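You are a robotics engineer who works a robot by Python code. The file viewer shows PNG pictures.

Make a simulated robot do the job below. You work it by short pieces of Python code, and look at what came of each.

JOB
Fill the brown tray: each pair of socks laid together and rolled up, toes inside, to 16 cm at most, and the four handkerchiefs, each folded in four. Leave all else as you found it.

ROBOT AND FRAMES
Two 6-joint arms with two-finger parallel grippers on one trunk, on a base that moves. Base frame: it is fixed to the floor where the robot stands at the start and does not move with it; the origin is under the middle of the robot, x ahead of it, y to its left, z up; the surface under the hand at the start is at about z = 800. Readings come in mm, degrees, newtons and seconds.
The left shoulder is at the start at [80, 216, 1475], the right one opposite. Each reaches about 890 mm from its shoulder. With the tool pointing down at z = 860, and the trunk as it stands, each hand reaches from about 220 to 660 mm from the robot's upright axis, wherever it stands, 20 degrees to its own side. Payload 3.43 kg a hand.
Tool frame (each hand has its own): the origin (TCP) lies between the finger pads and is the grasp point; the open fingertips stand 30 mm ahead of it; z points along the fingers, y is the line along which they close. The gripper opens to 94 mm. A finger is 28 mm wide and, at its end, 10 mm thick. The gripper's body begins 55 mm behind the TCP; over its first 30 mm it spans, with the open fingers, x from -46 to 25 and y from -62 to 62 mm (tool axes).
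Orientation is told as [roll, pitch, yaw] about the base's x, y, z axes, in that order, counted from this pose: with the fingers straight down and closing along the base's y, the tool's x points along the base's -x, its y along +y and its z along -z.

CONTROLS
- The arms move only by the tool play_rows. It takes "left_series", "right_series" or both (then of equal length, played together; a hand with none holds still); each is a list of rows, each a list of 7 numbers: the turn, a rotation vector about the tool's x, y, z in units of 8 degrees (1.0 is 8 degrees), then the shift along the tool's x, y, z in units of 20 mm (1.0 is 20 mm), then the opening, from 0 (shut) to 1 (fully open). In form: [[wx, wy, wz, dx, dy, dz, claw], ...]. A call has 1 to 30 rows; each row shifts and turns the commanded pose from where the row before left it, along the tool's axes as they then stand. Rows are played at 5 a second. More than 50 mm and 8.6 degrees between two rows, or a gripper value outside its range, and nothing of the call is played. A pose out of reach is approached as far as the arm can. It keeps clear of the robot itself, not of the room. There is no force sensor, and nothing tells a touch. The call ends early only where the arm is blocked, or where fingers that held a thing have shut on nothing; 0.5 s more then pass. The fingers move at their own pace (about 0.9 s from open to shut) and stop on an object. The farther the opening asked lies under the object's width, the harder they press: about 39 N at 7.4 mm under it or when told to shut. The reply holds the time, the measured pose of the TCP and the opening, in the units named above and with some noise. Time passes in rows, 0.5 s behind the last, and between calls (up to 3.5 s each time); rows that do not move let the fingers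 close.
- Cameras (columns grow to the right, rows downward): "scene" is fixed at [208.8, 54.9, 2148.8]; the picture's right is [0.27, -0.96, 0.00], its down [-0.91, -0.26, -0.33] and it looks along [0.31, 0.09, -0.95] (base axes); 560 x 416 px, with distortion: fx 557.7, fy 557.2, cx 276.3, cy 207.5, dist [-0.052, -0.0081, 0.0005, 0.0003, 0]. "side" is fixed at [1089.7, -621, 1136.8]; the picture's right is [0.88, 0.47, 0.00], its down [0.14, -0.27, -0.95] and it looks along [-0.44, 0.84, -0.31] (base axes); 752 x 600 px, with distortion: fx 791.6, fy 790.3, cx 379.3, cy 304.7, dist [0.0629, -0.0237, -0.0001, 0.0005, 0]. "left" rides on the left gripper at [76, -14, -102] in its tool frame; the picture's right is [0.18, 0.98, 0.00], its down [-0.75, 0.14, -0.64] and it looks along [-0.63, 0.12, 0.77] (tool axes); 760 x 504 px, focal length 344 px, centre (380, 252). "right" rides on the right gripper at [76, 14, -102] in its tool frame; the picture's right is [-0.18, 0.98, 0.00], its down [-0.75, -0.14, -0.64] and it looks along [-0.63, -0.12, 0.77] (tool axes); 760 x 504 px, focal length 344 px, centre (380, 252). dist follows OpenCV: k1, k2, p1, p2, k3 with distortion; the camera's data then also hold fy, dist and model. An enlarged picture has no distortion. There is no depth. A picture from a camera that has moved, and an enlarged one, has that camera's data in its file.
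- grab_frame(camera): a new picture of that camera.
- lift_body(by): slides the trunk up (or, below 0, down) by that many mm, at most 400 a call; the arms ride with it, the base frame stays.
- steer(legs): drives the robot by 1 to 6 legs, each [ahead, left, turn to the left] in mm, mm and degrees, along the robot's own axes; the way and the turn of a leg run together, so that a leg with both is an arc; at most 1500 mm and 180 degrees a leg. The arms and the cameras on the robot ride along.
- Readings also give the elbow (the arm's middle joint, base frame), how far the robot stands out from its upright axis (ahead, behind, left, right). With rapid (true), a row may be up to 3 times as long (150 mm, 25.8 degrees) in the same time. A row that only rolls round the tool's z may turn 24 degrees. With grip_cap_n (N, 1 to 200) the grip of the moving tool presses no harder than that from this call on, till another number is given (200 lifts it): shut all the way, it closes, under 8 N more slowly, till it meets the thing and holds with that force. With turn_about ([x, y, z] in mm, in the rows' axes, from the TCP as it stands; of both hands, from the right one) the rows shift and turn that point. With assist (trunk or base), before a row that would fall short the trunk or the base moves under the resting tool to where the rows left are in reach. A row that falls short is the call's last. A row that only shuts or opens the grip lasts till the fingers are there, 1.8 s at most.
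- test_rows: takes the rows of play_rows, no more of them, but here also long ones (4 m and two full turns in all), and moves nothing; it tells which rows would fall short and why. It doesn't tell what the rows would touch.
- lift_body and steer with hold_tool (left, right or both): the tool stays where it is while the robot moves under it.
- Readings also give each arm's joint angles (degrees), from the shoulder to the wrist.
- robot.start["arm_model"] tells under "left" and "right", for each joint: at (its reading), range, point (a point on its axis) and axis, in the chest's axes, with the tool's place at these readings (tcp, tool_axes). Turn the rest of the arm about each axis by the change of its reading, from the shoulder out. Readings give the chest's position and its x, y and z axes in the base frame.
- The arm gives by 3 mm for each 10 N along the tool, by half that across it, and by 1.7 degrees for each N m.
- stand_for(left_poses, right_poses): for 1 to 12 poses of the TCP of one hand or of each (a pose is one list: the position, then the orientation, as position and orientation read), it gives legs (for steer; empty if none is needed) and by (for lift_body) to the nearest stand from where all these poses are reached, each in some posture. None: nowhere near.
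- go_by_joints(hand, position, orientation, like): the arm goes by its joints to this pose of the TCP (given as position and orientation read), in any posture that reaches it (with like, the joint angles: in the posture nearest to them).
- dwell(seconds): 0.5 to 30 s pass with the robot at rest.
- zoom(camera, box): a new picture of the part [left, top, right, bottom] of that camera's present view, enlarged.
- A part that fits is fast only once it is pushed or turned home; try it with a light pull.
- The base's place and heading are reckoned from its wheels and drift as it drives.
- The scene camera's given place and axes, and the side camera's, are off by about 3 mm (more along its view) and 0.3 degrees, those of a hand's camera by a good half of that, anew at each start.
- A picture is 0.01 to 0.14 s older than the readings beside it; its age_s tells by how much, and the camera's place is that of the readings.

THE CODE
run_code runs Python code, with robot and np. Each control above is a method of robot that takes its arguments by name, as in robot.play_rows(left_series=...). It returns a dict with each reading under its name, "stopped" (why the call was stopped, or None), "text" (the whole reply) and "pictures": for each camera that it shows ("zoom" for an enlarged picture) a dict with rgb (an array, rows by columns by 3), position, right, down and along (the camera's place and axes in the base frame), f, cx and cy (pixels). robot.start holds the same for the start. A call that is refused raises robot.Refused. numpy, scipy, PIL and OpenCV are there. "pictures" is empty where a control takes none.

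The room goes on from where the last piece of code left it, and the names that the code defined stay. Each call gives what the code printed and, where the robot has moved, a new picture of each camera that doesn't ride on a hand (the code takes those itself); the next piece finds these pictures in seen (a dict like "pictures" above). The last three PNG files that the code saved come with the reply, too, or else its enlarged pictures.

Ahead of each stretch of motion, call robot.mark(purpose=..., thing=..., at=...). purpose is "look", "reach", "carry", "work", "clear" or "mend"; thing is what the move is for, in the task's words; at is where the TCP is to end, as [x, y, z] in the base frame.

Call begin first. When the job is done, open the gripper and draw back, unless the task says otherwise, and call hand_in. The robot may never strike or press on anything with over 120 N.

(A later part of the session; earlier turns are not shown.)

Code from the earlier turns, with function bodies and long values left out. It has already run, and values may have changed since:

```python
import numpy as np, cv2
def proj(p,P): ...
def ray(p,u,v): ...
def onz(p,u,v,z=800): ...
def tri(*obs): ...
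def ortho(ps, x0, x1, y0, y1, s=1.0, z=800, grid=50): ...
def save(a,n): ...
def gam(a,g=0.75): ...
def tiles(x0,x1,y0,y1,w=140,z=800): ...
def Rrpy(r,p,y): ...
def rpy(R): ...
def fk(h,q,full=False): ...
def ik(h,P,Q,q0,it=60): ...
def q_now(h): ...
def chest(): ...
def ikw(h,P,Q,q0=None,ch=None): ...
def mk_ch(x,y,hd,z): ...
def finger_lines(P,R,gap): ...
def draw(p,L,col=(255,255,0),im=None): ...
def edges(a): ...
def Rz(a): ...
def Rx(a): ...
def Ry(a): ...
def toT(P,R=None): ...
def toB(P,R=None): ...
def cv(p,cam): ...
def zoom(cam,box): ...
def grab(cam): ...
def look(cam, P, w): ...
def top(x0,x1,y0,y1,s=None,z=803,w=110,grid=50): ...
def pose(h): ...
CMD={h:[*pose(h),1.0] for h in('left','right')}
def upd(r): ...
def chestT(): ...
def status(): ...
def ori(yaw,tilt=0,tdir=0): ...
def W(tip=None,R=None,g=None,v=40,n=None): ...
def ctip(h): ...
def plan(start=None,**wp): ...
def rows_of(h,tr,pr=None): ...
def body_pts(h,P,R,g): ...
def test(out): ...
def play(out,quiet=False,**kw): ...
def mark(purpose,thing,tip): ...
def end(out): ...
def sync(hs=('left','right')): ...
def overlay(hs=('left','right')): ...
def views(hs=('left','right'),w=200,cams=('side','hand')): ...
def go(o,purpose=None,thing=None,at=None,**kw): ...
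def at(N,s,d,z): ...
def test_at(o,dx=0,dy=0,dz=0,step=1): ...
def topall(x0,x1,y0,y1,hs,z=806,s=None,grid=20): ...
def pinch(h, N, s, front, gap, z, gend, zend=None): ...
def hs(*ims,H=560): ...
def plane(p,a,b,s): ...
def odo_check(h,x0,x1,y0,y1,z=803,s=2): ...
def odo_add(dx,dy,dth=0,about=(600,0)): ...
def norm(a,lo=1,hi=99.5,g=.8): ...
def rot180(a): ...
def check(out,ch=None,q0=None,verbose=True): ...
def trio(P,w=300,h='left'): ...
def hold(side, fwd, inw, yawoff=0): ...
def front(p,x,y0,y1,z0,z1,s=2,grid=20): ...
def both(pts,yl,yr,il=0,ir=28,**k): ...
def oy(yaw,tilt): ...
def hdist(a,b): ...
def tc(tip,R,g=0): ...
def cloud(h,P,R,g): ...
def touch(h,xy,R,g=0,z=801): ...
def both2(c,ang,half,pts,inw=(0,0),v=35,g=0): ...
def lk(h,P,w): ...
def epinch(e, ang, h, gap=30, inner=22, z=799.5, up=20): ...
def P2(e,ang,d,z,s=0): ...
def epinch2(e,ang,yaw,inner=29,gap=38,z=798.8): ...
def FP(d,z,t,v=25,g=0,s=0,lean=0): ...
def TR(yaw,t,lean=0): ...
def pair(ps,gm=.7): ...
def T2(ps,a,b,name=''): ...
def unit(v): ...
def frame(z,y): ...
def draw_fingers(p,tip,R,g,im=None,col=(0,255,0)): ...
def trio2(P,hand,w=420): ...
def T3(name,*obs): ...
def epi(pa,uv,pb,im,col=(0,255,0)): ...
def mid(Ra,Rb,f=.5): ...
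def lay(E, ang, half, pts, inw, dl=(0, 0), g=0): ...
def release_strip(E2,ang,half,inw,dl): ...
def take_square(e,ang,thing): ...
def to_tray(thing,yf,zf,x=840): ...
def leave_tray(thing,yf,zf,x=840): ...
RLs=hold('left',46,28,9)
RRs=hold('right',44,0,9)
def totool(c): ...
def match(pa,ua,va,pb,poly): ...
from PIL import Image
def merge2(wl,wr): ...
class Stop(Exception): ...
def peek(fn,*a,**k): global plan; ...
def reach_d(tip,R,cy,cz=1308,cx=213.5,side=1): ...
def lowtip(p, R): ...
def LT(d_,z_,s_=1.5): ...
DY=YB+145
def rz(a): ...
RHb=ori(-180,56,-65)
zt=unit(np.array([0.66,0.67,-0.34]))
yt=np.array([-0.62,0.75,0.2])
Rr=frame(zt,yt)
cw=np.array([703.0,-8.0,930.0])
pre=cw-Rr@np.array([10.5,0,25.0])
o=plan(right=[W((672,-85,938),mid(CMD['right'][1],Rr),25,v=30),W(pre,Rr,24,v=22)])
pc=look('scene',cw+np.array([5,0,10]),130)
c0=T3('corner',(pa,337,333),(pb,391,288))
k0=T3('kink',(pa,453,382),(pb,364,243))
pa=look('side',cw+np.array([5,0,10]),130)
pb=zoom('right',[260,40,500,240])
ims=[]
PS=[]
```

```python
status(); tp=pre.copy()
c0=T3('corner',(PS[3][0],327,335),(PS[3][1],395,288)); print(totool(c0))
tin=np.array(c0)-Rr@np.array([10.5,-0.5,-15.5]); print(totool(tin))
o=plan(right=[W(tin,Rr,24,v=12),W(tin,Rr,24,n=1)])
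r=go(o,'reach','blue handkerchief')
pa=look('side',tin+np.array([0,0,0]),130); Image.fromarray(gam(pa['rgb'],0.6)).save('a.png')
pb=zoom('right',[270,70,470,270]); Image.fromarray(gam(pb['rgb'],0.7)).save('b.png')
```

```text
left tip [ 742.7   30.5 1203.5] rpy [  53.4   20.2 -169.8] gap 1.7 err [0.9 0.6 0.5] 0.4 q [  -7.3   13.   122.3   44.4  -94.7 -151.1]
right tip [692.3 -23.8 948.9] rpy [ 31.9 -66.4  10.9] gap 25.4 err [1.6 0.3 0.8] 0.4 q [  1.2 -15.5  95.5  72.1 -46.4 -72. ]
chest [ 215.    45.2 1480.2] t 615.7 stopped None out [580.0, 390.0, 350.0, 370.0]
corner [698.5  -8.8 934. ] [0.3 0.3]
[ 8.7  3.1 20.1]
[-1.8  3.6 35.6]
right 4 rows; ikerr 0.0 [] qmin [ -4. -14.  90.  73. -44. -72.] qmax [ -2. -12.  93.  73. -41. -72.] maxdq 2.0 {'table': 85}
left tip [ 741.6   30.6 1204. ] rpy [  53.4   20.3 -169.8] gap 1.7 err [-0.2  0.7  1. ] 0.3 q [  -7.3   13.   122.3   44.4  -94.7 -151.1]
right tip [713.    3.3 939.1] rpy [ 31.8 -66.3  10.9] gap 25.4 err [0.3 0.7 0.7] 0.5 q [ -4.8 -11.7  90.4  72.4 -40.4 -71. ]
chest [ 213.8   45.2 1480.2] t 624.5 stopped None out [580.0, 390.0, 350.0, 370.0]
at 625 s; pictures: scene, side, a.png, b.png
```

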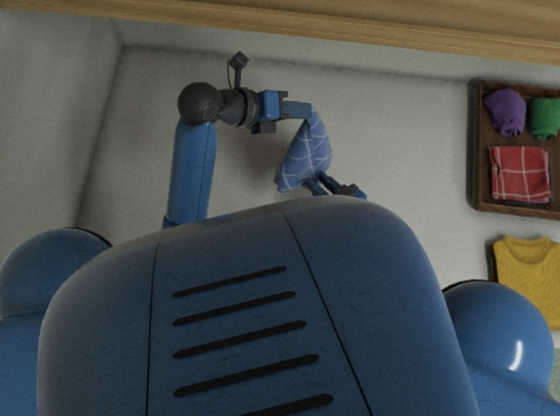

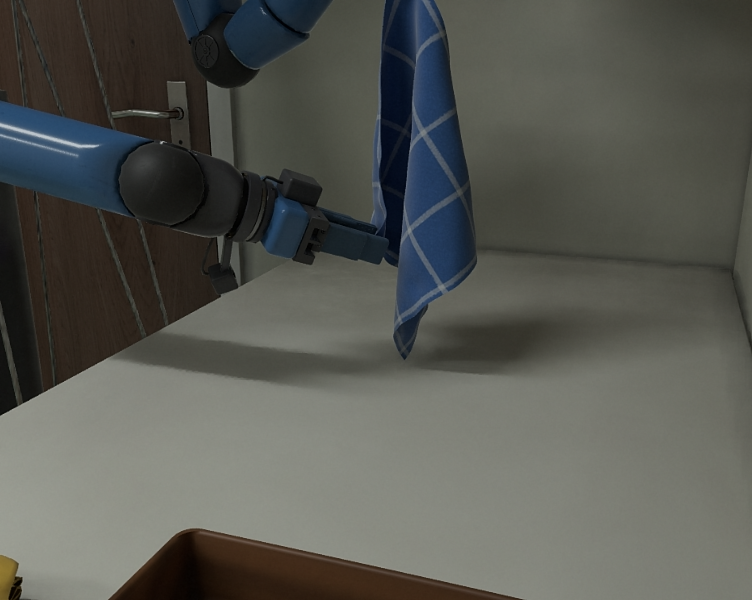

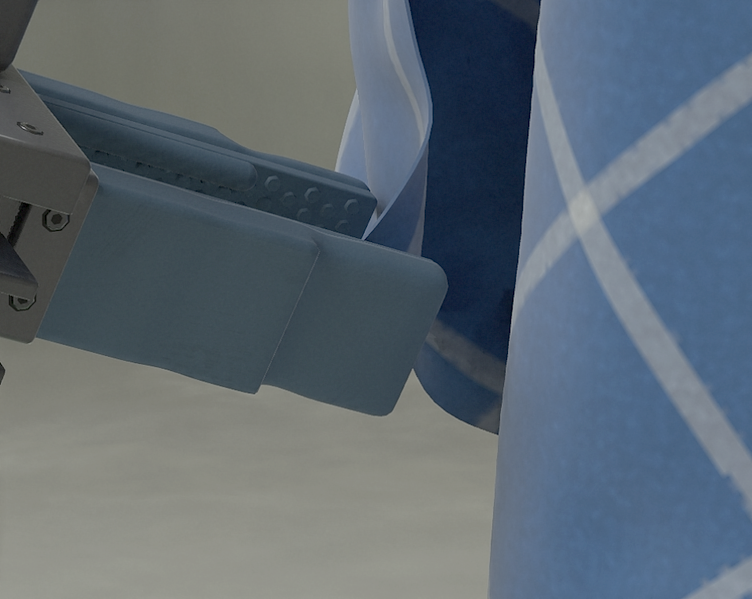

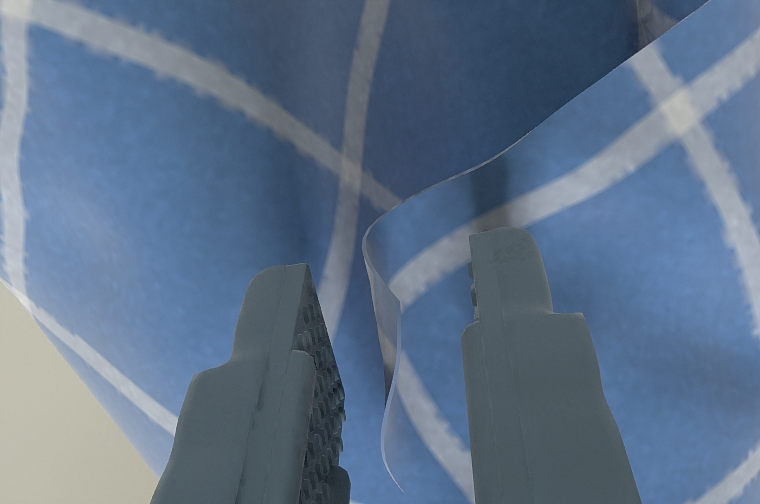

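```python
o=plan(right=[W(tin,Rr,0,n=2),W(tin,Rr,0,n=3)])
r=go(o,'reach','blue handkerchief')
pa=look('side',tin+np.array([0,0,0]),130); Image.fromarray(gam(pa['rgb'],0.6)).save('a.png')
pb=zoom('right',[270,70,470,270]); Image.fromarray(gam(pb['rgb'],0.7)).save('b.png')
pc=look('scene',np.array([742,30,1195.]),110); Image.fromarray(gam(pc['rgb'],0.6)).save('c.png')
Eb=(688.0,-212+DY); print(Eb)
TL=P2(Eb,9,40,1127,131); TRr=P2(Eb,9,40,1123,-131)
ml=np.array([722,68,1178.]); mr=np.array([725,-72,1015.])
print(np.linalg.norm(ml-mr), np.linalg.norm(np.array([742,30,1203.5])-tin))
o=plan(left=[W(ml,mid(RHb,RLs),0,n=8),W(TL,RLs,0,n=8),W(TL,RLs,0,n=1)],right=[W(mr,mid(Rr,RRs),0,n=8),W(TRr,RRs,0,n=8),W(TRr,RRs,0,n=1)])
check(o)
print([int(np.linalg.norm((a[0]+30*a[1][:,2])-(b[0]+30*b[1][:,2]))) for a,b in zip(o['left'],o['right'])])
```

```text
right 5 rows; ikerr 0.0 [] qmin [ -4. -12.  90.  73. -41. -72.] qmax [ -4. -12.  90.  73. -41. -72.] maxdq 0.0 {'table': 85}
left tip [ 741.9   30.7 1203.8] rpy [  53.4   20.3 -169.8] gap 1.7 err [0.1 0.7 0.8] 0.3 q [  -7.3   13.   122.3   44.4  -94.7 -151.1]
right tip [713.5   3.2 939.5] rpy [ 31.8 -66.3  10.9] gap 1.7 err [0.8 0.6 1.1] 0.5 q [ -4.8 -11.7  90.5  72.3 -40.4 -70.8]
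chest [ 214.1   45.3 1480.2] t 627.1 stopped None out [580.0, 390.0, 350.0, 370.0]
(688.0, np.float64(-21.82981857127885))
214.8906698765677 268.0765428582736
left 17 rows; ikerr 0.0 [] qmin [ -13.  -10.  124.   11.  -93. -147.] qmax [ -7.  11. 136.  43. -74. -77.] maxdq 6.0 {'shelf': 46}
right 17 rows; ikerr 0.0 [] qmin [ -3. -12.  94.   6. -87. -97.] qmax [  2.  -1. 131.  66. -44. -68.] maxdq 6.0 {'table': 99}
 hands apart 165
[259, 251, 243, 235, 228, 222, 217, 214, 212, 212, 217, 225, 237, 249, 258, 262, 262]
at 627 s; pictures: scene, side, a.png, b.png, c.png
```

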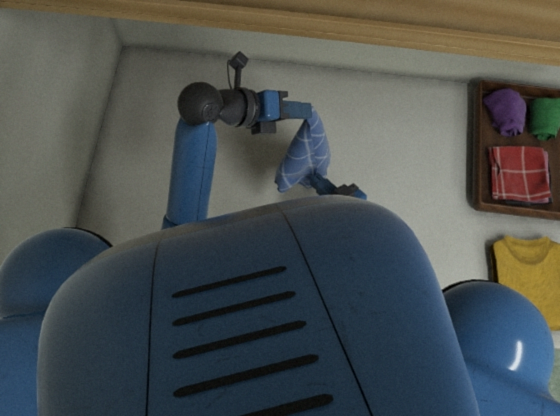

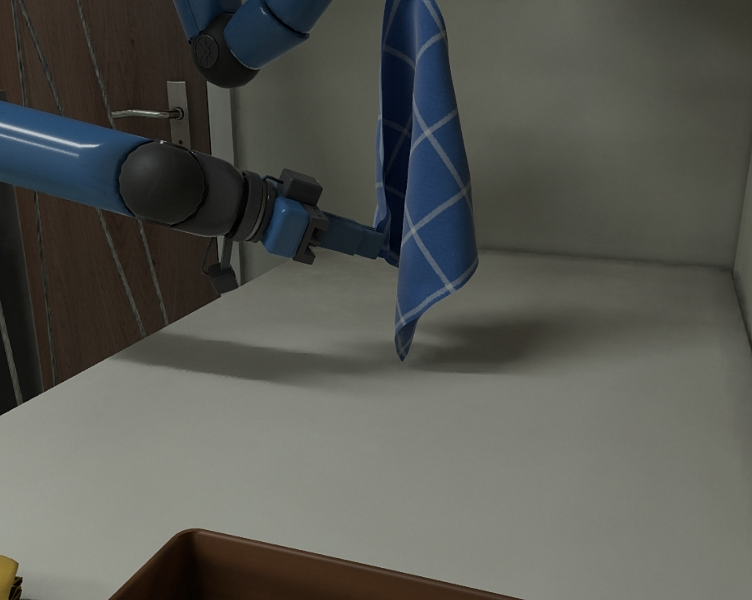

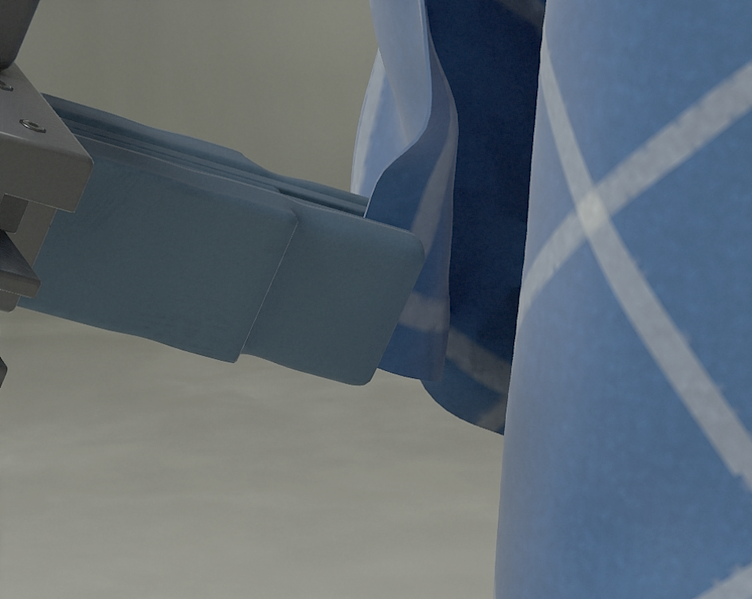

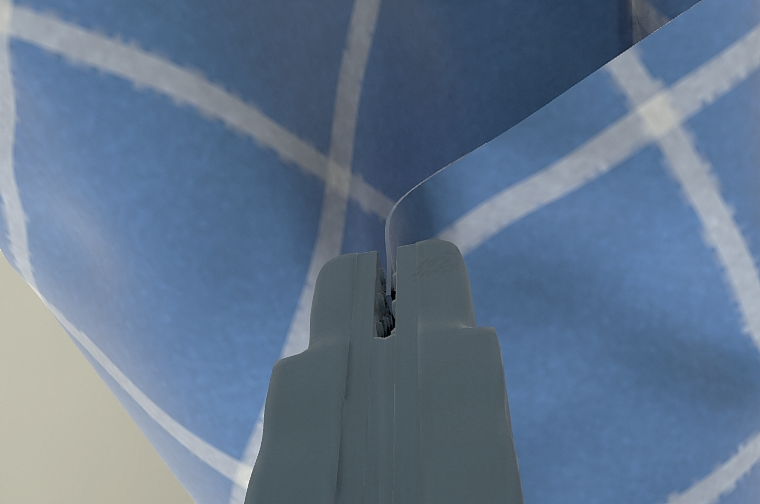

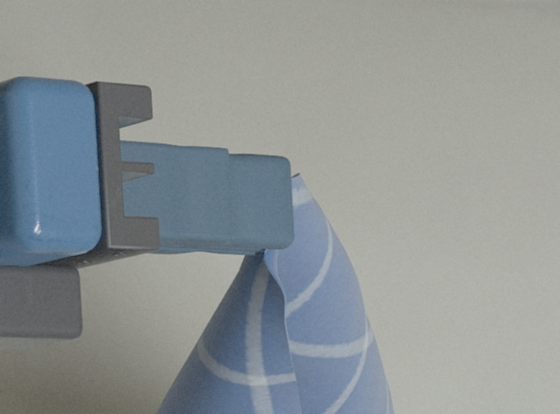

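```python
Eb=(690.0,-55.0)
TL=P2(Eb,9,40,1127,131); TRr=P2(Eb,9,40,1123,-131)
ml=np.array([722,52,1178.]); mr=np.array([725,-90,1015.])
o=plan(left=[W(ml,mid(RHb,RLs),0,n=8),W(TL,RLs,0,n=8),W(TL,RLs,0,n=2)],right=[W(mr,mid(Rr,RRs),0,n=8),W(TRr,RRs,0,n=8),W(TRr,RRs,0,n=2)])
r=go(o,'work','blue handkerchief')
robot.dwell(seconds=1.0)
cc=np.array(P2(Eb,9,40,1090,0))
ps_=look('scene',cc+np.array([0,0,-30]),360); pd=look('side',cc,200); pe=look('side',cc+np.array([0,0,-125]),480)
for n_,p_ in zip('abc',(ps_,pd,pe)): Image.fromarray(gam(p_['rgb'],0.65)).save(n_+'.png')
```

```text
left 18 rows; ikerr 0.0 [] qmin [ -20.   -8.  124.    6.  -93. -147.] qmax [ -8.  11. 134.  43. -73. -71.] maxdq 6.0 {'shelf': 46}
right 18 rows; ikerr 0.0 [] qmin [  -3.  -12.   94.   10.  -88. -102.] qmax [  8.  -1. 131.  66. -44. -69.] maxdq 6.0 {'table': 99}
 hands apart 167
left tip [ 708.7   81.6 1127.6] rpy [  49.2  -19.  -102. ] gap 1.7 err [-0.2  1.   0.7] 0.4 q [-19.6  -8.  134.    5.9 -74.5 -71.7]
right tip [ 749.5 -178.9 1123.6] rpy [-44.1  -0.2  98.8] gap 1.7 err [-0.6 -0.7  0.5] 0.3 q [   5.5   -0.9  130.8   10.6  -86.9 -101.4]
chest [ 214.1   45.3 1480.2] t 631.1 stopped None out [550.0, 390.0, 350.0, 370.0]
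at 633 s; pictures: scene, side, a.png, b.png, c.png
```

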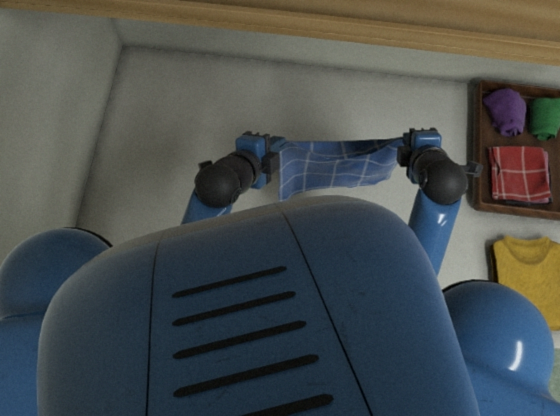

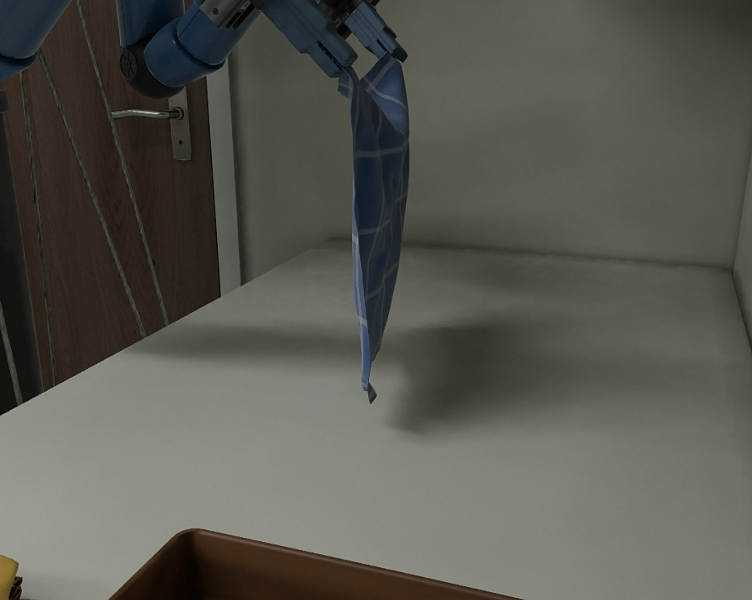

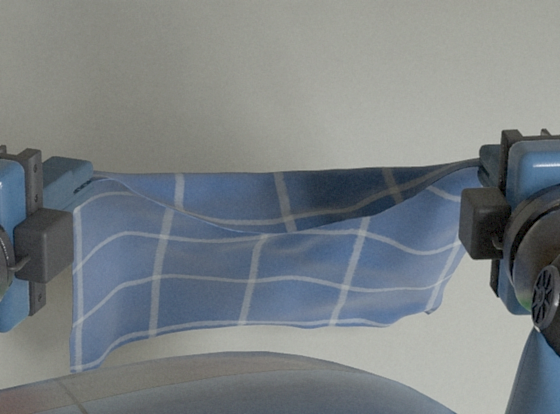

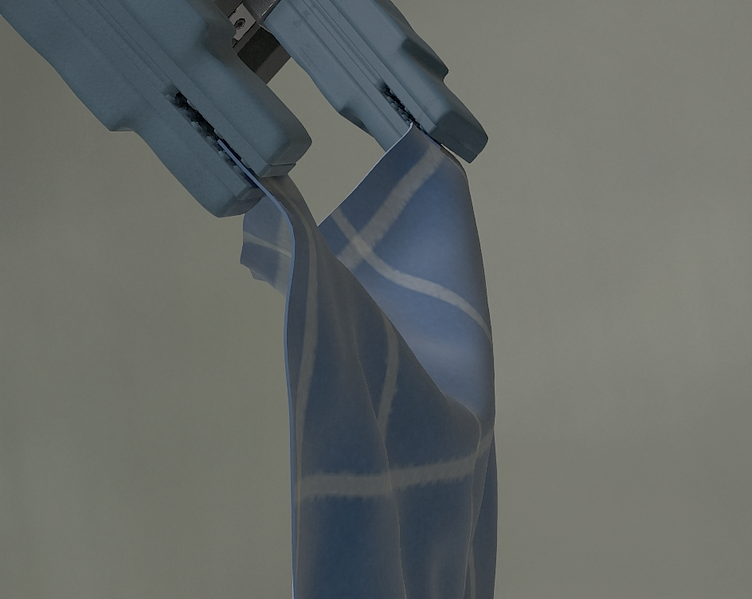

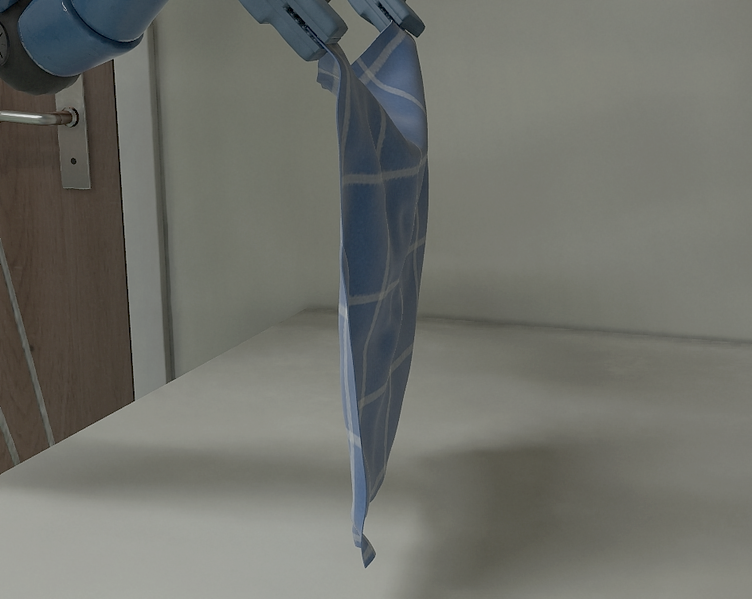

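```python
polyS=[(93,178),(115,178),(140,192),(168,207),(200,222),(230,231),(265,233),(310,230),(368,217),(405,200),(440,178),(465,165),(478,162)]
a0=T3('L entry',(pd,412,124),(ps_,91,179)); a1=T3('stripe1',(pd,335,208),(ps_,168,207)); a2=T3('stripe2',(pd,243,231),(ps_,265,233))
print(RLs.T@(np.array(a0)-np.array([708.7,81.6,1127.6])))
zs=np.interp([p[0] for p in polyS],[93,168,265,368,440,478],[a0[2],a1[2],1098,1106,1120,1130])
P_=np.array([onz(ps_,*p,z_) for p,z_ in zip(polyS,zs)]); print(np.round(P_,0))
print('arc',np.linalg.norm(np.diff(P_,axis=0),axis=1).sum(),'chord',np.linalg.norm(P_[0]-P_[-1]))
print(np.round(onz(ps_,72,372,845),1),np.round(onz(ps_,436,312,840),1))
```

```text
L entry [ 699.1   72.1 1134.5] [0.7 0.7]
stripe1 [ 694.5   22.7 1112.2] [3. 3.]
stripe2 [ 688.7  -38.3 1107.1] [1.3 1.3]
[-12.92  -2.68  -7.53]
[[ 701.   71. 1135.]
 [ 706.   58. 1128.]
 [ 702.   42. 1121.]
 [ 698.   24. 1112.]
 [ 692.    3. 1108.]
 [ 690.  -16. 1103.]
 [ 694.  -38. 1098.]
 [ 698.  -66. 1101.]
 [ 709. -100. 1106.]
 [ 720. -122. 1113.]
 [ 735. -141. 1120.]
 [ 742. -155. 1127.]
 [ 744. -162. 1130.]]
arc 258.45437185441824 chord 237.04867356226978
[677.   80.7 845. ] [ 762.7 -189.7  840. ]
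at 633 s; pictures: none, as the robot has not moved
```

```python
o=plan(**lay(Eb,9,139.5,[(2,1098,45,18)],(28,0),(1,3)))
r=go(o,'work','blue handkerchief')
cc=np.array(P2(Eb,9,2,1065,0))
ps_=look('scene',cc+np.array([0,0,-20]),380); pd=look('side',cc,200); pe=look('side',cc+np.array([0,0,-125]),480)
for n_,p_ in zip('abc',(ps_,pd,pe)): Image.fromarray(gam(p_['rgb'],0.65)).save(n_+'.png')
```

```text
left 3 rows; ikerr 0.0 [] qmin [-22. -16. 135.   4. -72. -71.] qmax [-21. -11. 136.   5. -69. -69.] maxdq 3.0 {}
right 3 rows; ikerr 0.0 [] qmin [   7.   -9.  132.   11.  -85. -106.] qmax [   9.   -4.  133.   14.  -81. -103.] maxdq 3.0 {}
 hands apart 221
left tip [ 670.5   84.5 1102.4] rpy [  48.3  -19.2 -101.8] gap 1.7 err [-0.5  1.3  1.5] 0.4 q [-22.  -15.7 136.1   4.4 -69.5 -69.9]
right tip [ 713.4 -192.8 1098.8] rpy [-45.    0.1  98.7] gap 1.7 err [-0.5 -0.2  0.8] 0.3 q [   9.4   -9.1  133.5   13.4  -81.1 -105.8]
chest [ 214.1   45.4 1480.2] t 634.5 stopped None out [510.0, 390.0, 350.0, 370.0]
at 635 s; pictures: scene, side, a.png, b.png, c.png
```

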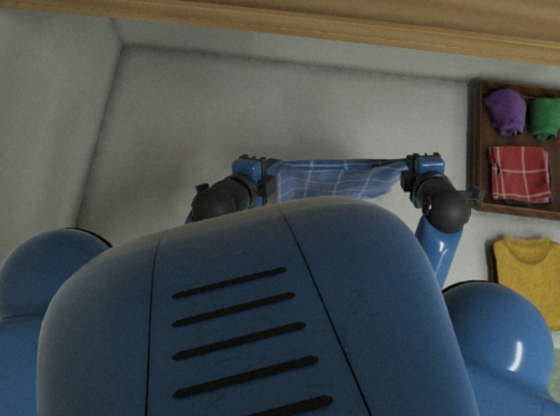

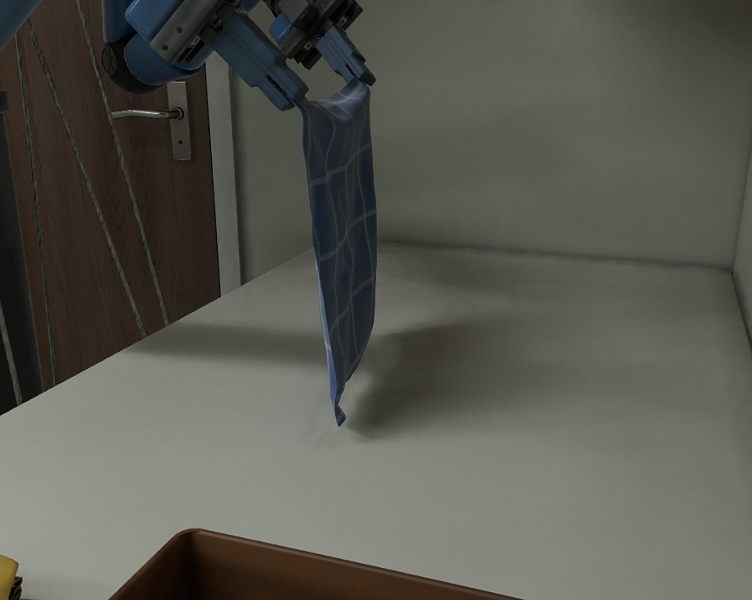

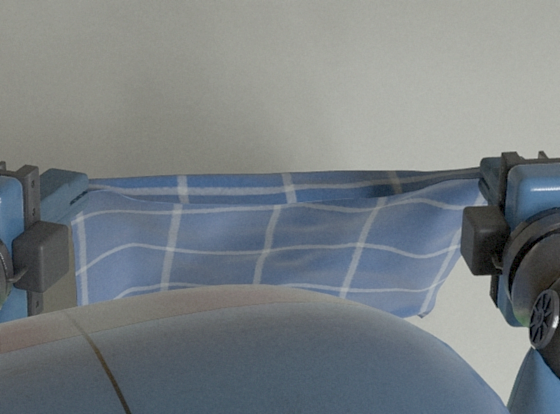

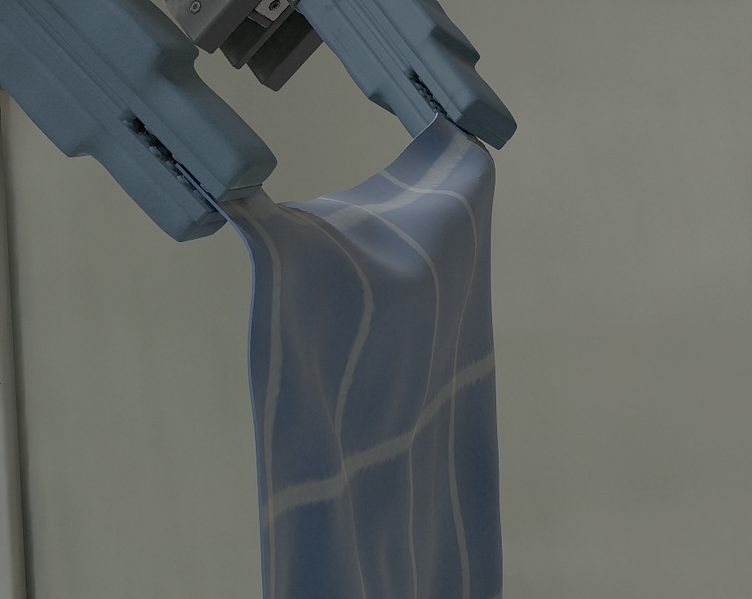

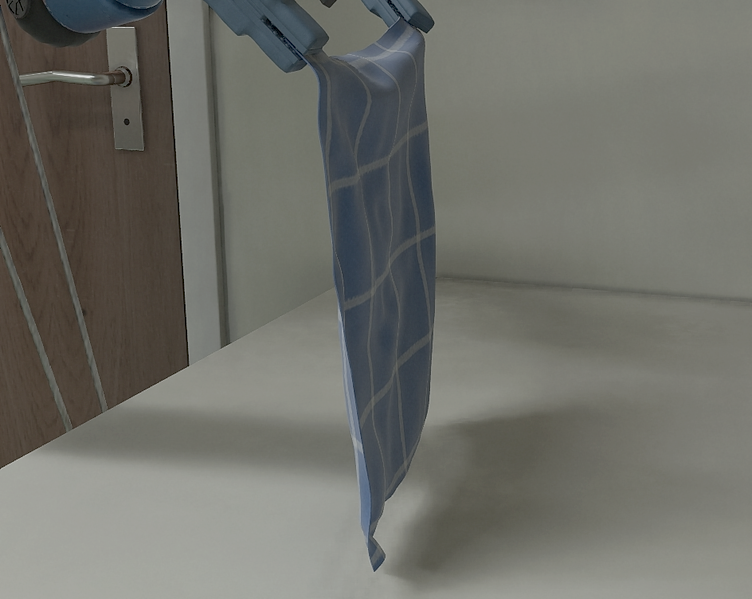

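```python
o=plan(**lay(Eb,9,141.5,[(8,1080,44,16),(28,1058,42,18),(98,1028,37,24),(176,1000,31,24),(196,965,30,20),(212,929,30,18)],(28,0),(1,3)))
check(o)
r=go(o,'work','blue handkerchief')
im=topall(650,950,-250,150,['left','right'],z=802,s=1.6)
pa=look('side',np.array([810,-50,840.]),340)
Image.fromarray(gam(pa['rgb'],0.65)).save('a.png'); Image.fromarray(im).save('c.png')
```

```text
left 14 rows; ikerr 0.0 [] qmin [-21. -16.  72.   5. -70. -90.] qmax [ -5.  18. 133.  24. -57. -70.] maxdq 6.0 {}
right 14 rows; ikerr 0.0 [] qmin [   0.   -9.   62.    6.  -79. -107.] qmax [   9.   27.  131.   13.  -60. -101.] maxdq 7.0 {}
 hands apart 236
left 14 rows; ikerr 0.0 [] qmin [-21. -16.  72.   5. -70. -90.] qmax [ -5.  18. 133.  24. -57. -70.] maxdq 6.0 {}
right 14 rows; ikerr 0.0 [] qmin [   0.   -9.   62.    6.  -79. -107.] qmax [   9.   27.  131.   13.  -60. -101.] maxdq 7.0 {}
 hands apart 236
left tip [878.  118.5 933.2] rpy [ 33.  -24.  -96.1] gap 1.7 err [-0.1  0.5  1.3] 0.3 q [ -5.1  17.9  72.7  23.9 -57.6 -89.9]
right tip [ 921.6 -162.   930.2] rpy [-30.3  -0.1  98.9] gap 1.7 err [-0.1 -0.5  1.1] 0.3 q [   0.2   26.8   62.6    6.   -59.6 -101.6]
chest [ 213.9   45.3 1480.2] t 640.7 stopped None out [720.0, 390.0, 350.0, 370.0]
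at 641 s; pictures: scene, side, a.png, c.png
```

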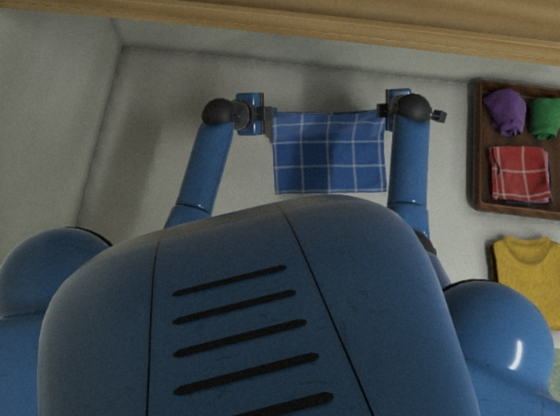

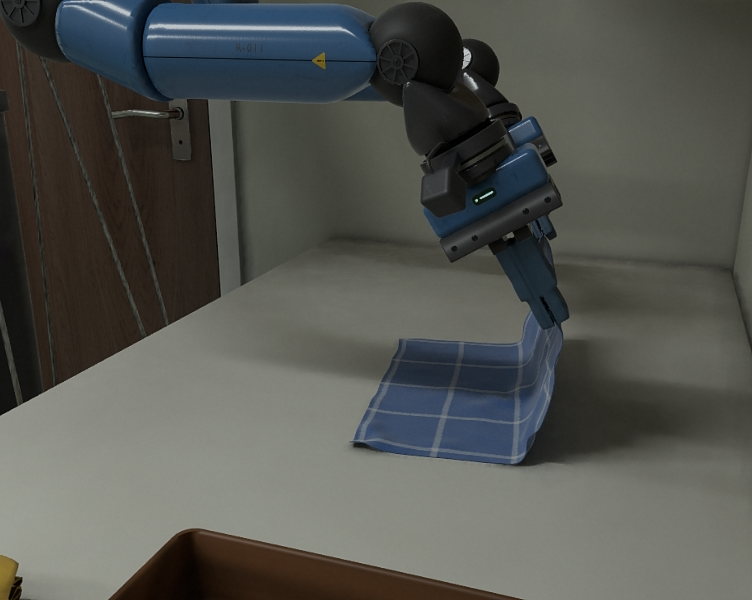

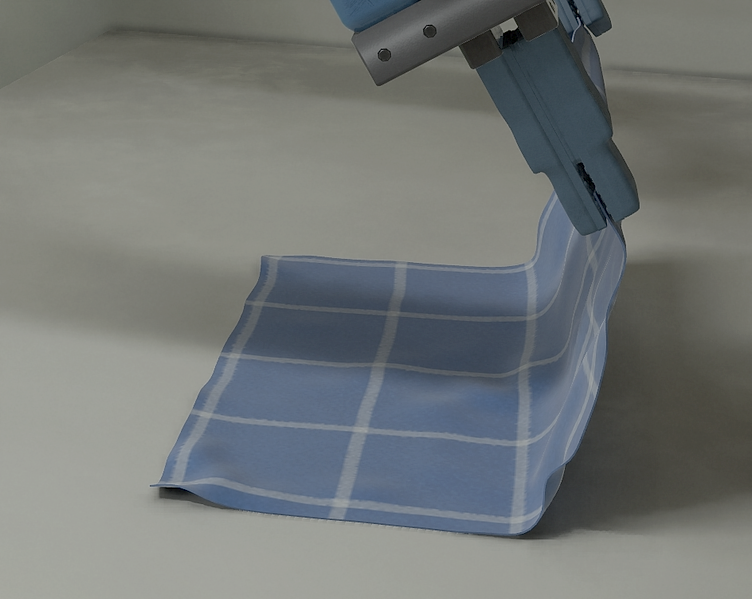

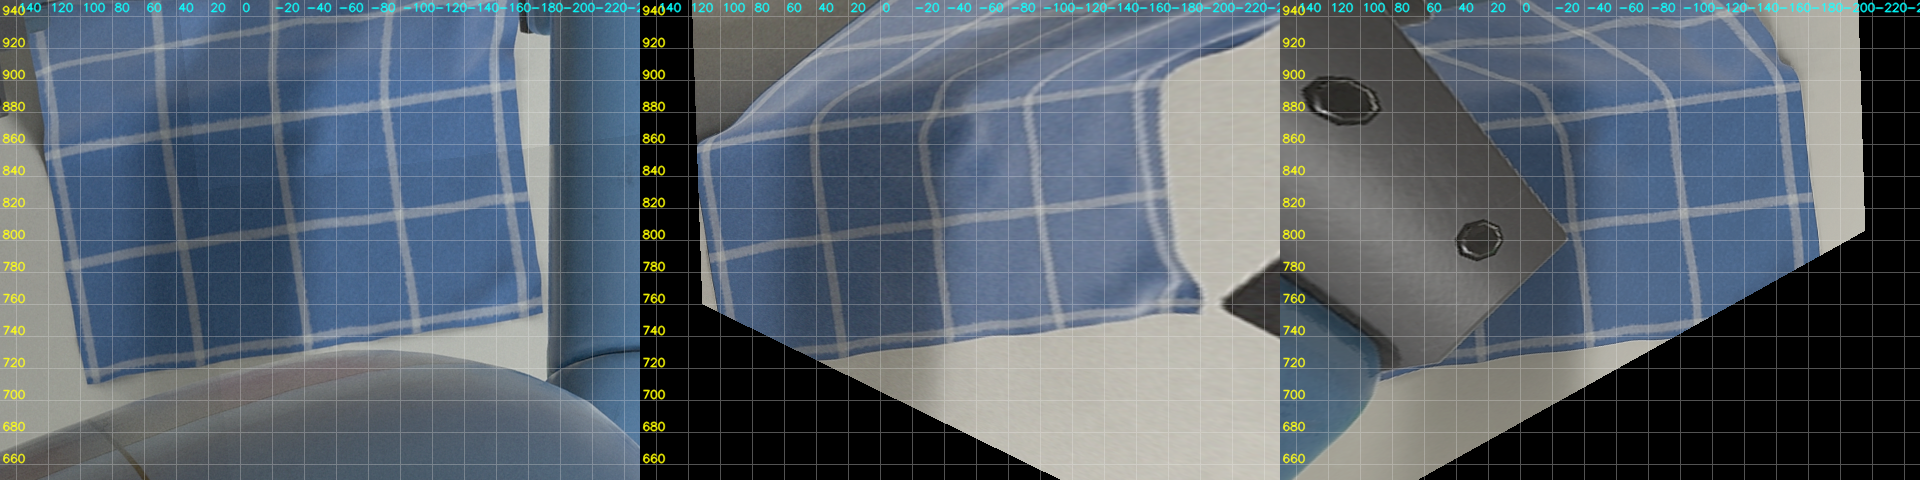

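```python
ang=8.2
E2=P2((732.3,-49),ang,15,0,3)[:2]; dl=(0,1)
o=plan(**lay(E2,ang,141.5,[(120,917,33,26),(72,888,39,26),(32,845,45,22),(1,813,48,14)],(26,0),dl))
check(o)
r=go(o,'work','blue handkerchief')
im=top(660,940,-220,150,3.0,803,w=80,grid=20)
pa=look('side',np.array([800,-45,810.]),320)
Image.fromarray(gam(pa['rgb'],0.65)).save('a.png'); Image.fromarray(gam(im,0.85)).save('c.png')
pb=grab('right'); pc=grab('left')
Image.fromarray(np.hstack([gam(pc['rgb'],0.7),gam(pb['rgb'],0.7)])).save('b.png')
```

```text
left 10 rows; ikerr 0.0 [] qmin [-17.  -6.  73.  20. -55. -95.] qmax [ -7.  14.  83.  23. -15. -88.] maxdq 6.0 {'table': 11, 'fing': 3}
right 10 rows; ikerr 0.0 [] qmin [   1.   -2.   69.    6.  -59. -126.] qmax [   6.   21.   79.   27.  -25. -102.] maxdq 5.0 {'table': 23, 'fing': 5}
 hands apart 233
left 10 rows; ikerr 0.0 [] qmin [-17.  -6.  73.  20. -55. -95.] qmax [ -7.  14.  83.  23. -15. -88.] maxdq 6.0 {'table': 11, 'fing': 3}
right 10 rows; ikerr 0.0 [] qmin [   1.   -2.   69.    6.  -59. -126.] qmax [   6.   21.   79.   27.  -25. -102.] maxdq 5.0 {'table': 23, 'fing': 5}
 hands apart 233
left tip [726.6  98.  814.6] rpy [  51.   -16.9 -101.8] gap 1.7 err [-0.9  1.6  0.7] 0.2 q [-16.8  -6.5  73.2  23.4 -15.2 -95.8]
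right tip [ 767.6 -184.3  813.8] rpy [-47.8  -0.1  98. ] gap 1.7 err [-0.2 -0.5  0.9] 0.3 q [   6.2   -2.4   72.1   26.9  -25.3 -124.8]
chest [ 213.8   45.3 1480.2] t 643.2 stopped None out [570.0, 390.0, 350.0, 370.0]
at 643 s; pictures: scene, side, a.png, c.png, b.png
```

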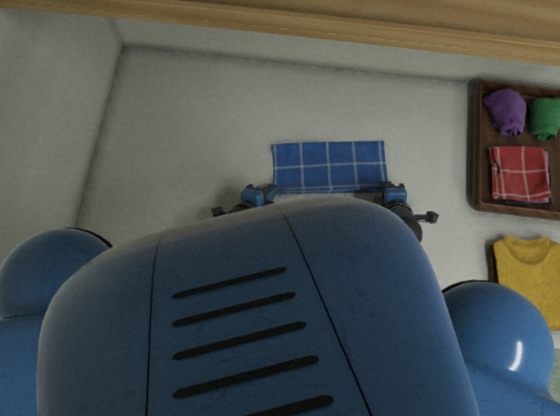

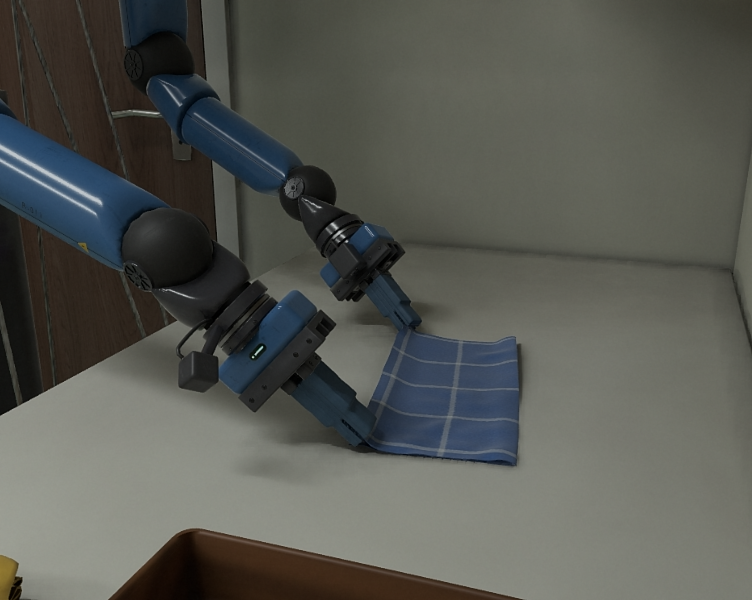

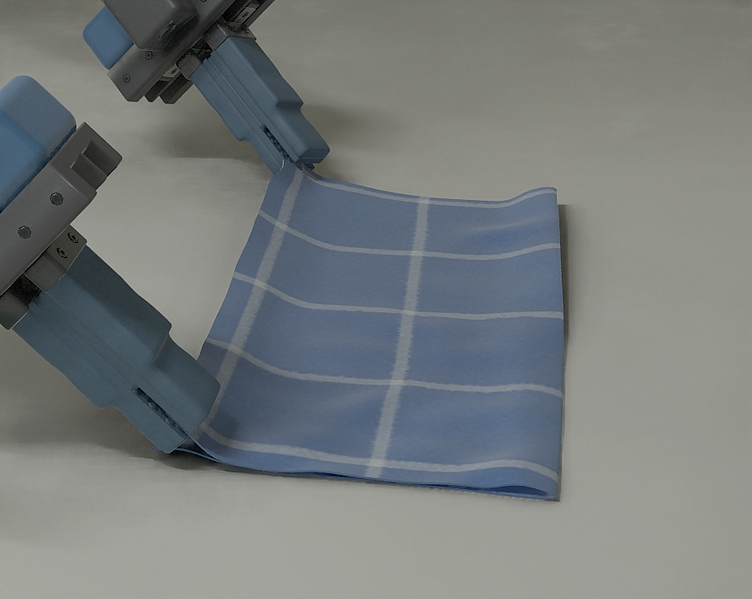

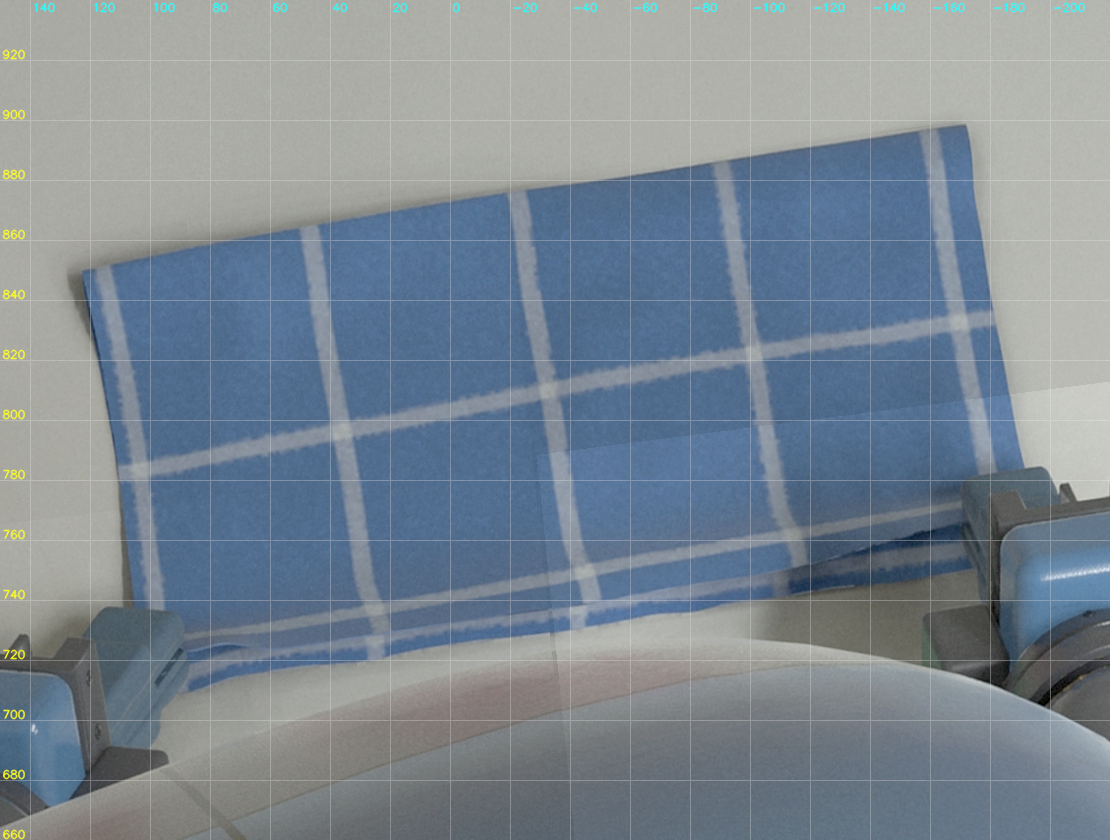

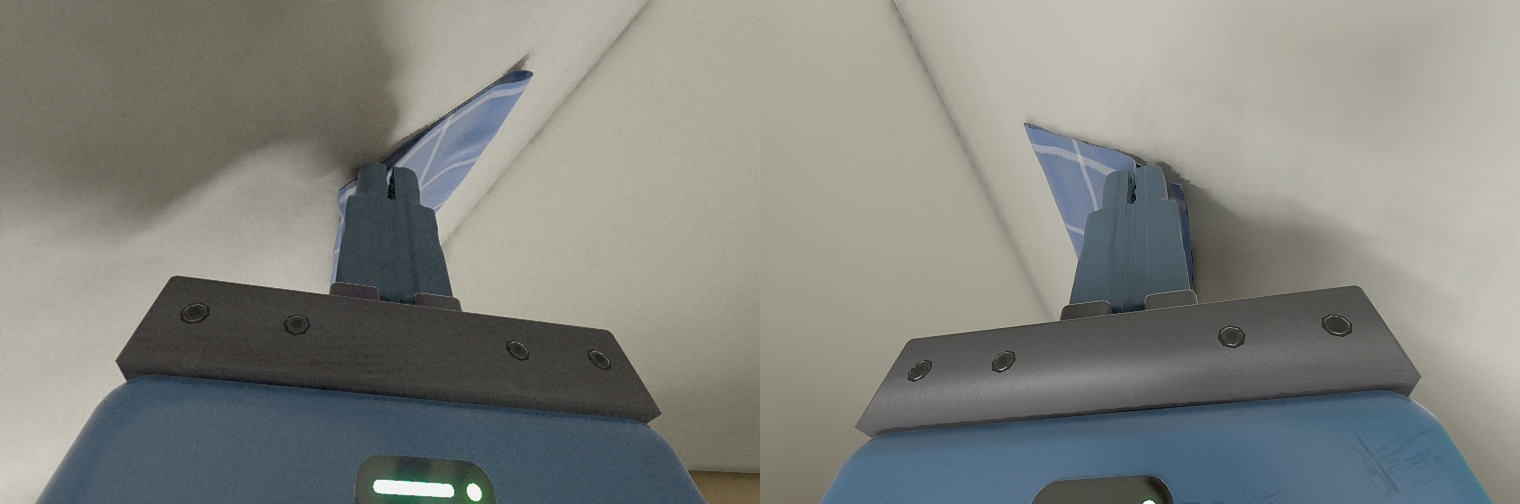

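```python
o=release_strip(E2,ang,141.5,(26,0),dl)
r=go(o,'clear','blue handkerchief')
c_,A_=chestT()
for dz in (-175,-215):
    print(dz); check(plan(left=[W(None,None,15,n=1)],right=[W(None,None,15,n=1)]),ch=(c_+np.array([0,0,dz]),A_))
    Rf=ori(9,33,-81); print(reach_d((785,88,815),Rf,45.3,1480+dz,side=-1))
im=top(660,940,-220,150,3.0,803,w=80,grid=20)
pa=look('side',np.array([800,-45,810.]),320)
Image.fromarray(gam(pa['rgb'],0.65)).save('a.png'); Image.fromarray(gam(im,0.85)).save('c.png')
```

```text
left 5 rows; ikerr 0.0 [] qmin [-21. -13.  73.  10. -21. -95.] qmax [-17.  -6.  86.  23. -15. -79.] maxdq 7.0 {'table': 10, 'fing': -2}
right 5 rows; ikerr 0.0 [] qmin [   6.  -10.   71.   23.  -33. -126.] qmax [   8.   -2.   85.   28.  -25. -121.] maxdq 7.0 {'table': 22, 'fing': 0}
 hands apart 233
left tip [687.7  92.9 842.2] rpy [  48.8  -17.6 -101.1] gap 14.5 err [-1.1  2.1  1.3] 0.3 q [-20.2 -13.7  86.4  10.2 -22.1 -79.6]
right tip [ 729.6 -188.8  841.2] rpy [-46.3  -0.2  98. ] gap 14.9 err [0.2 0.6 1.1] 0.4 q [   7.9   -9.8   85.7   22.7  -33.  -121. ]
chest [ 213.9   45.4 1480.2] t 645.4 stopped None out [530.0, 390.0, 350.0, 370.0]
-175
left 1 rows; ikerr 0.0 [] qmin [-21. -17. 121.   5. -53. -73.] qmax [-21. -17. 121.   5. -53. -73.] maxdq 0.0 {'table': 41, 'fing': 24}
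right 1 rows; ikerr 0.0 [] qmin [   8.  -12.  120.   14.  -63. -108.] qmax [   8.  -12.  120.   14.  -63. -108.] maxdq 0.0 {'table': 54, 'fing': 27}
 hands apart 233
675.55700419376
-215
left 1 rows; ikerr 0.0 [] qmin [-21. -16. 127.   4. -60. -72.] qmax [-21. -16. 127.   4. -60. -72.] maxdq 0.0 {'table': 41, 'fing': 24}
right 1 rows; ikerr 0.0 [] qmin [   8.  -10.  125.   13.  -71. -106.] qmax [   8.  -10.  125.   13.  -71. -106.] maxdq 0.0 {'table': 54, 'fing': 27}
 hands apart 233
659.1997213232283
at 645 s; pictures: scene, side, a.png, c.png
```

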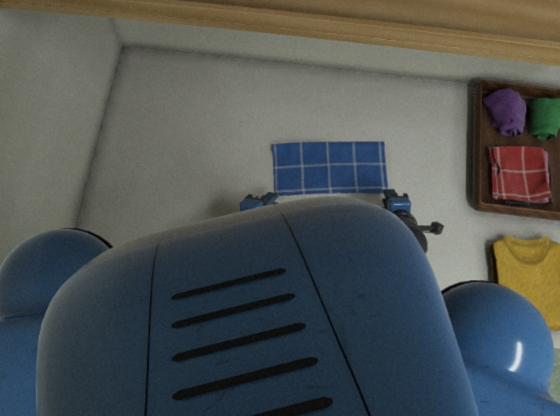

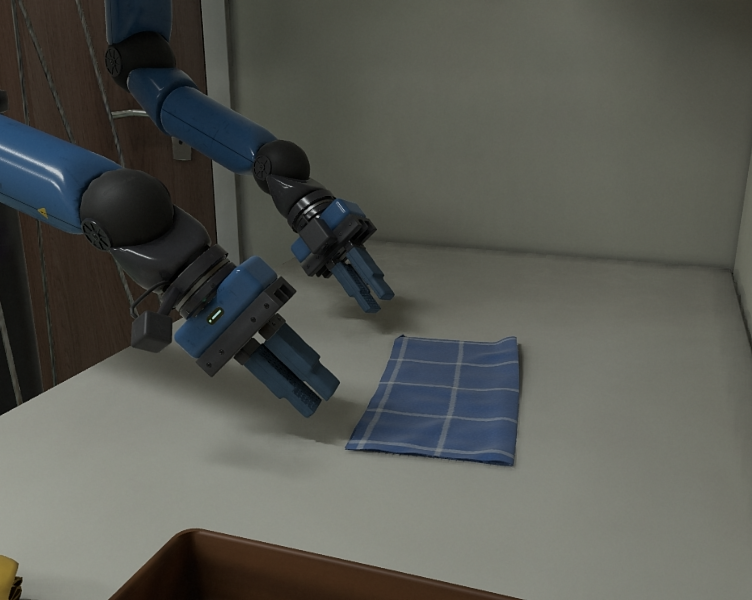

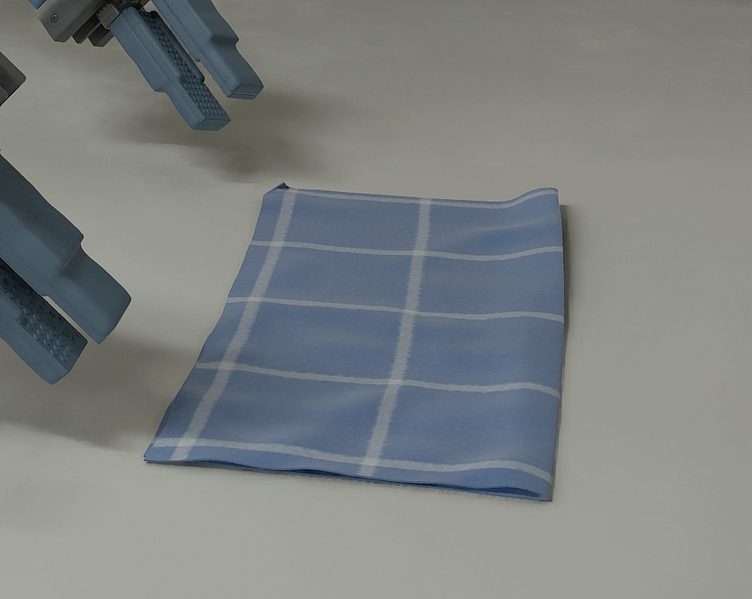

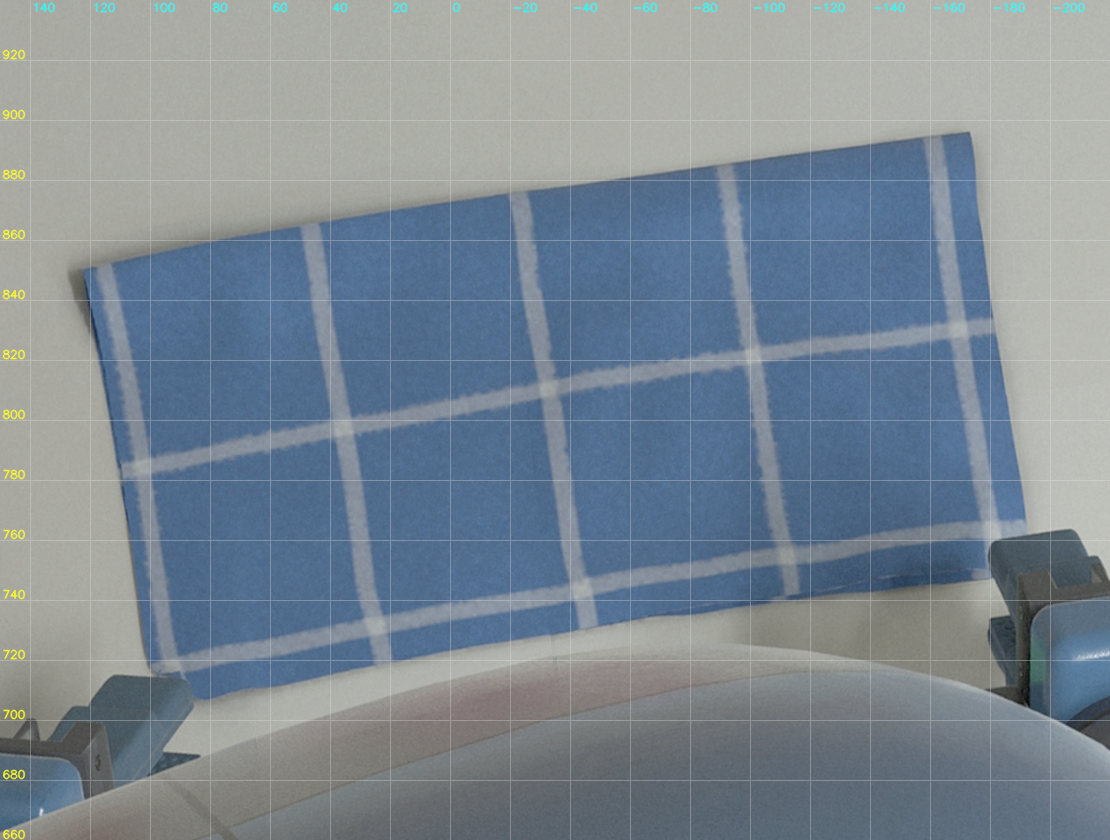

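```python
mark('reach','blue handkerchief',np.array([818,-160,800.]))
r=robot.lift_body(by=-178,hold_tool='both'); upd(r); sync()
e=(821.5,-184.0); ang=98.5
wr=[W((742,-178,870),ori(66,30,10),28,v=35),W(P2(e,ang,9,838),ori(ang-90,3,ang),38,v=35)]+epinch2(e,ang,ang-90,inner=28,z=798.5)[1:]+[W(P2(e,ang,29,815),None,0,v=12)]
wl=[W((665,185,885),hold('left',44,16,8),20,v=35),W((710,385,905),hold('left',40,4,0),30,v=35)]
o=merge2(wl,wr); check(o)
r=go(o,'reach','blue handkerchief',P2(e,ang,29,815))
pa=look('side',np.array([820,-160,825.]),190); pb=zoom('right',[230,40,530,240])
im=top(660,940,-220,150,3.0,803,w=80,grid=20)
Image.fromarray(gam(pa['rgb'],0.65)).save('a.png'); Image.fromarray(gam(pb['rgb'],0.65)).save('b.png'); Image.fromarray(gam(im,0.85)).save('c.png')
```

```text
left 24 rows; ikerr 0.0 [] qmin [ -17.  -22.  127.    4.  -89. -113.] qmax [ 29.  -4. 137.  21. -59. -74.] maxdq 8.0 {'table': 65, 'fing': 43, 'wall': 95}
right 24 rows; ikerr 0.0 [] qmin [  -1.  -10.   72.    0. -108.  -97.] qmax [  6.  31. 122.  10. -70.  -7.] maxdq 9.0 {'table': 69, 'fing': -2}
 hands apart 250
left 24 rows; ikerr 0.0 [] qmin [ -17.  -22.  127.    4.  -89. -113.] qmax [ 29.  -4. 137.  21. -59. -74.] maxdq 8.0 {'table': 65, 'fing': 43, 'wall': 95}
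right 24 rows; ikerr 0.0 [] qmin [  -1.  -10.   72.    0. -108.  -97.] qmax [  6.  31. 122.  10. -70.  -7.] maxdq 9.0 {'table': 69, 'fing': -2}
 hands apart 250
left tip [711.2 385.  904. ] rpy [ 40.4  -3.1 -92.6] gap 30.0 err [ 1.1 -0.  -1.1] 0.3 q [  29.2   -3.8  127.2   21.7  -88.5 -113.5]
right tip [ 817.4 -154.9  813.7] rpy [3.4 0.2 8.3] gap 2.3 err [ 0.3  0.4 -1.3] 0.3 q [  -1.1   29.8   74.3    3.5 -104.8   -7.1]
chest [ 214.1   45.4 1302.7] t 654.4 stopped None out [660.0, 390.0, 460.0, 370.0]
at 654 s; pictures: scene, side, a.png, b.png, c.png
```

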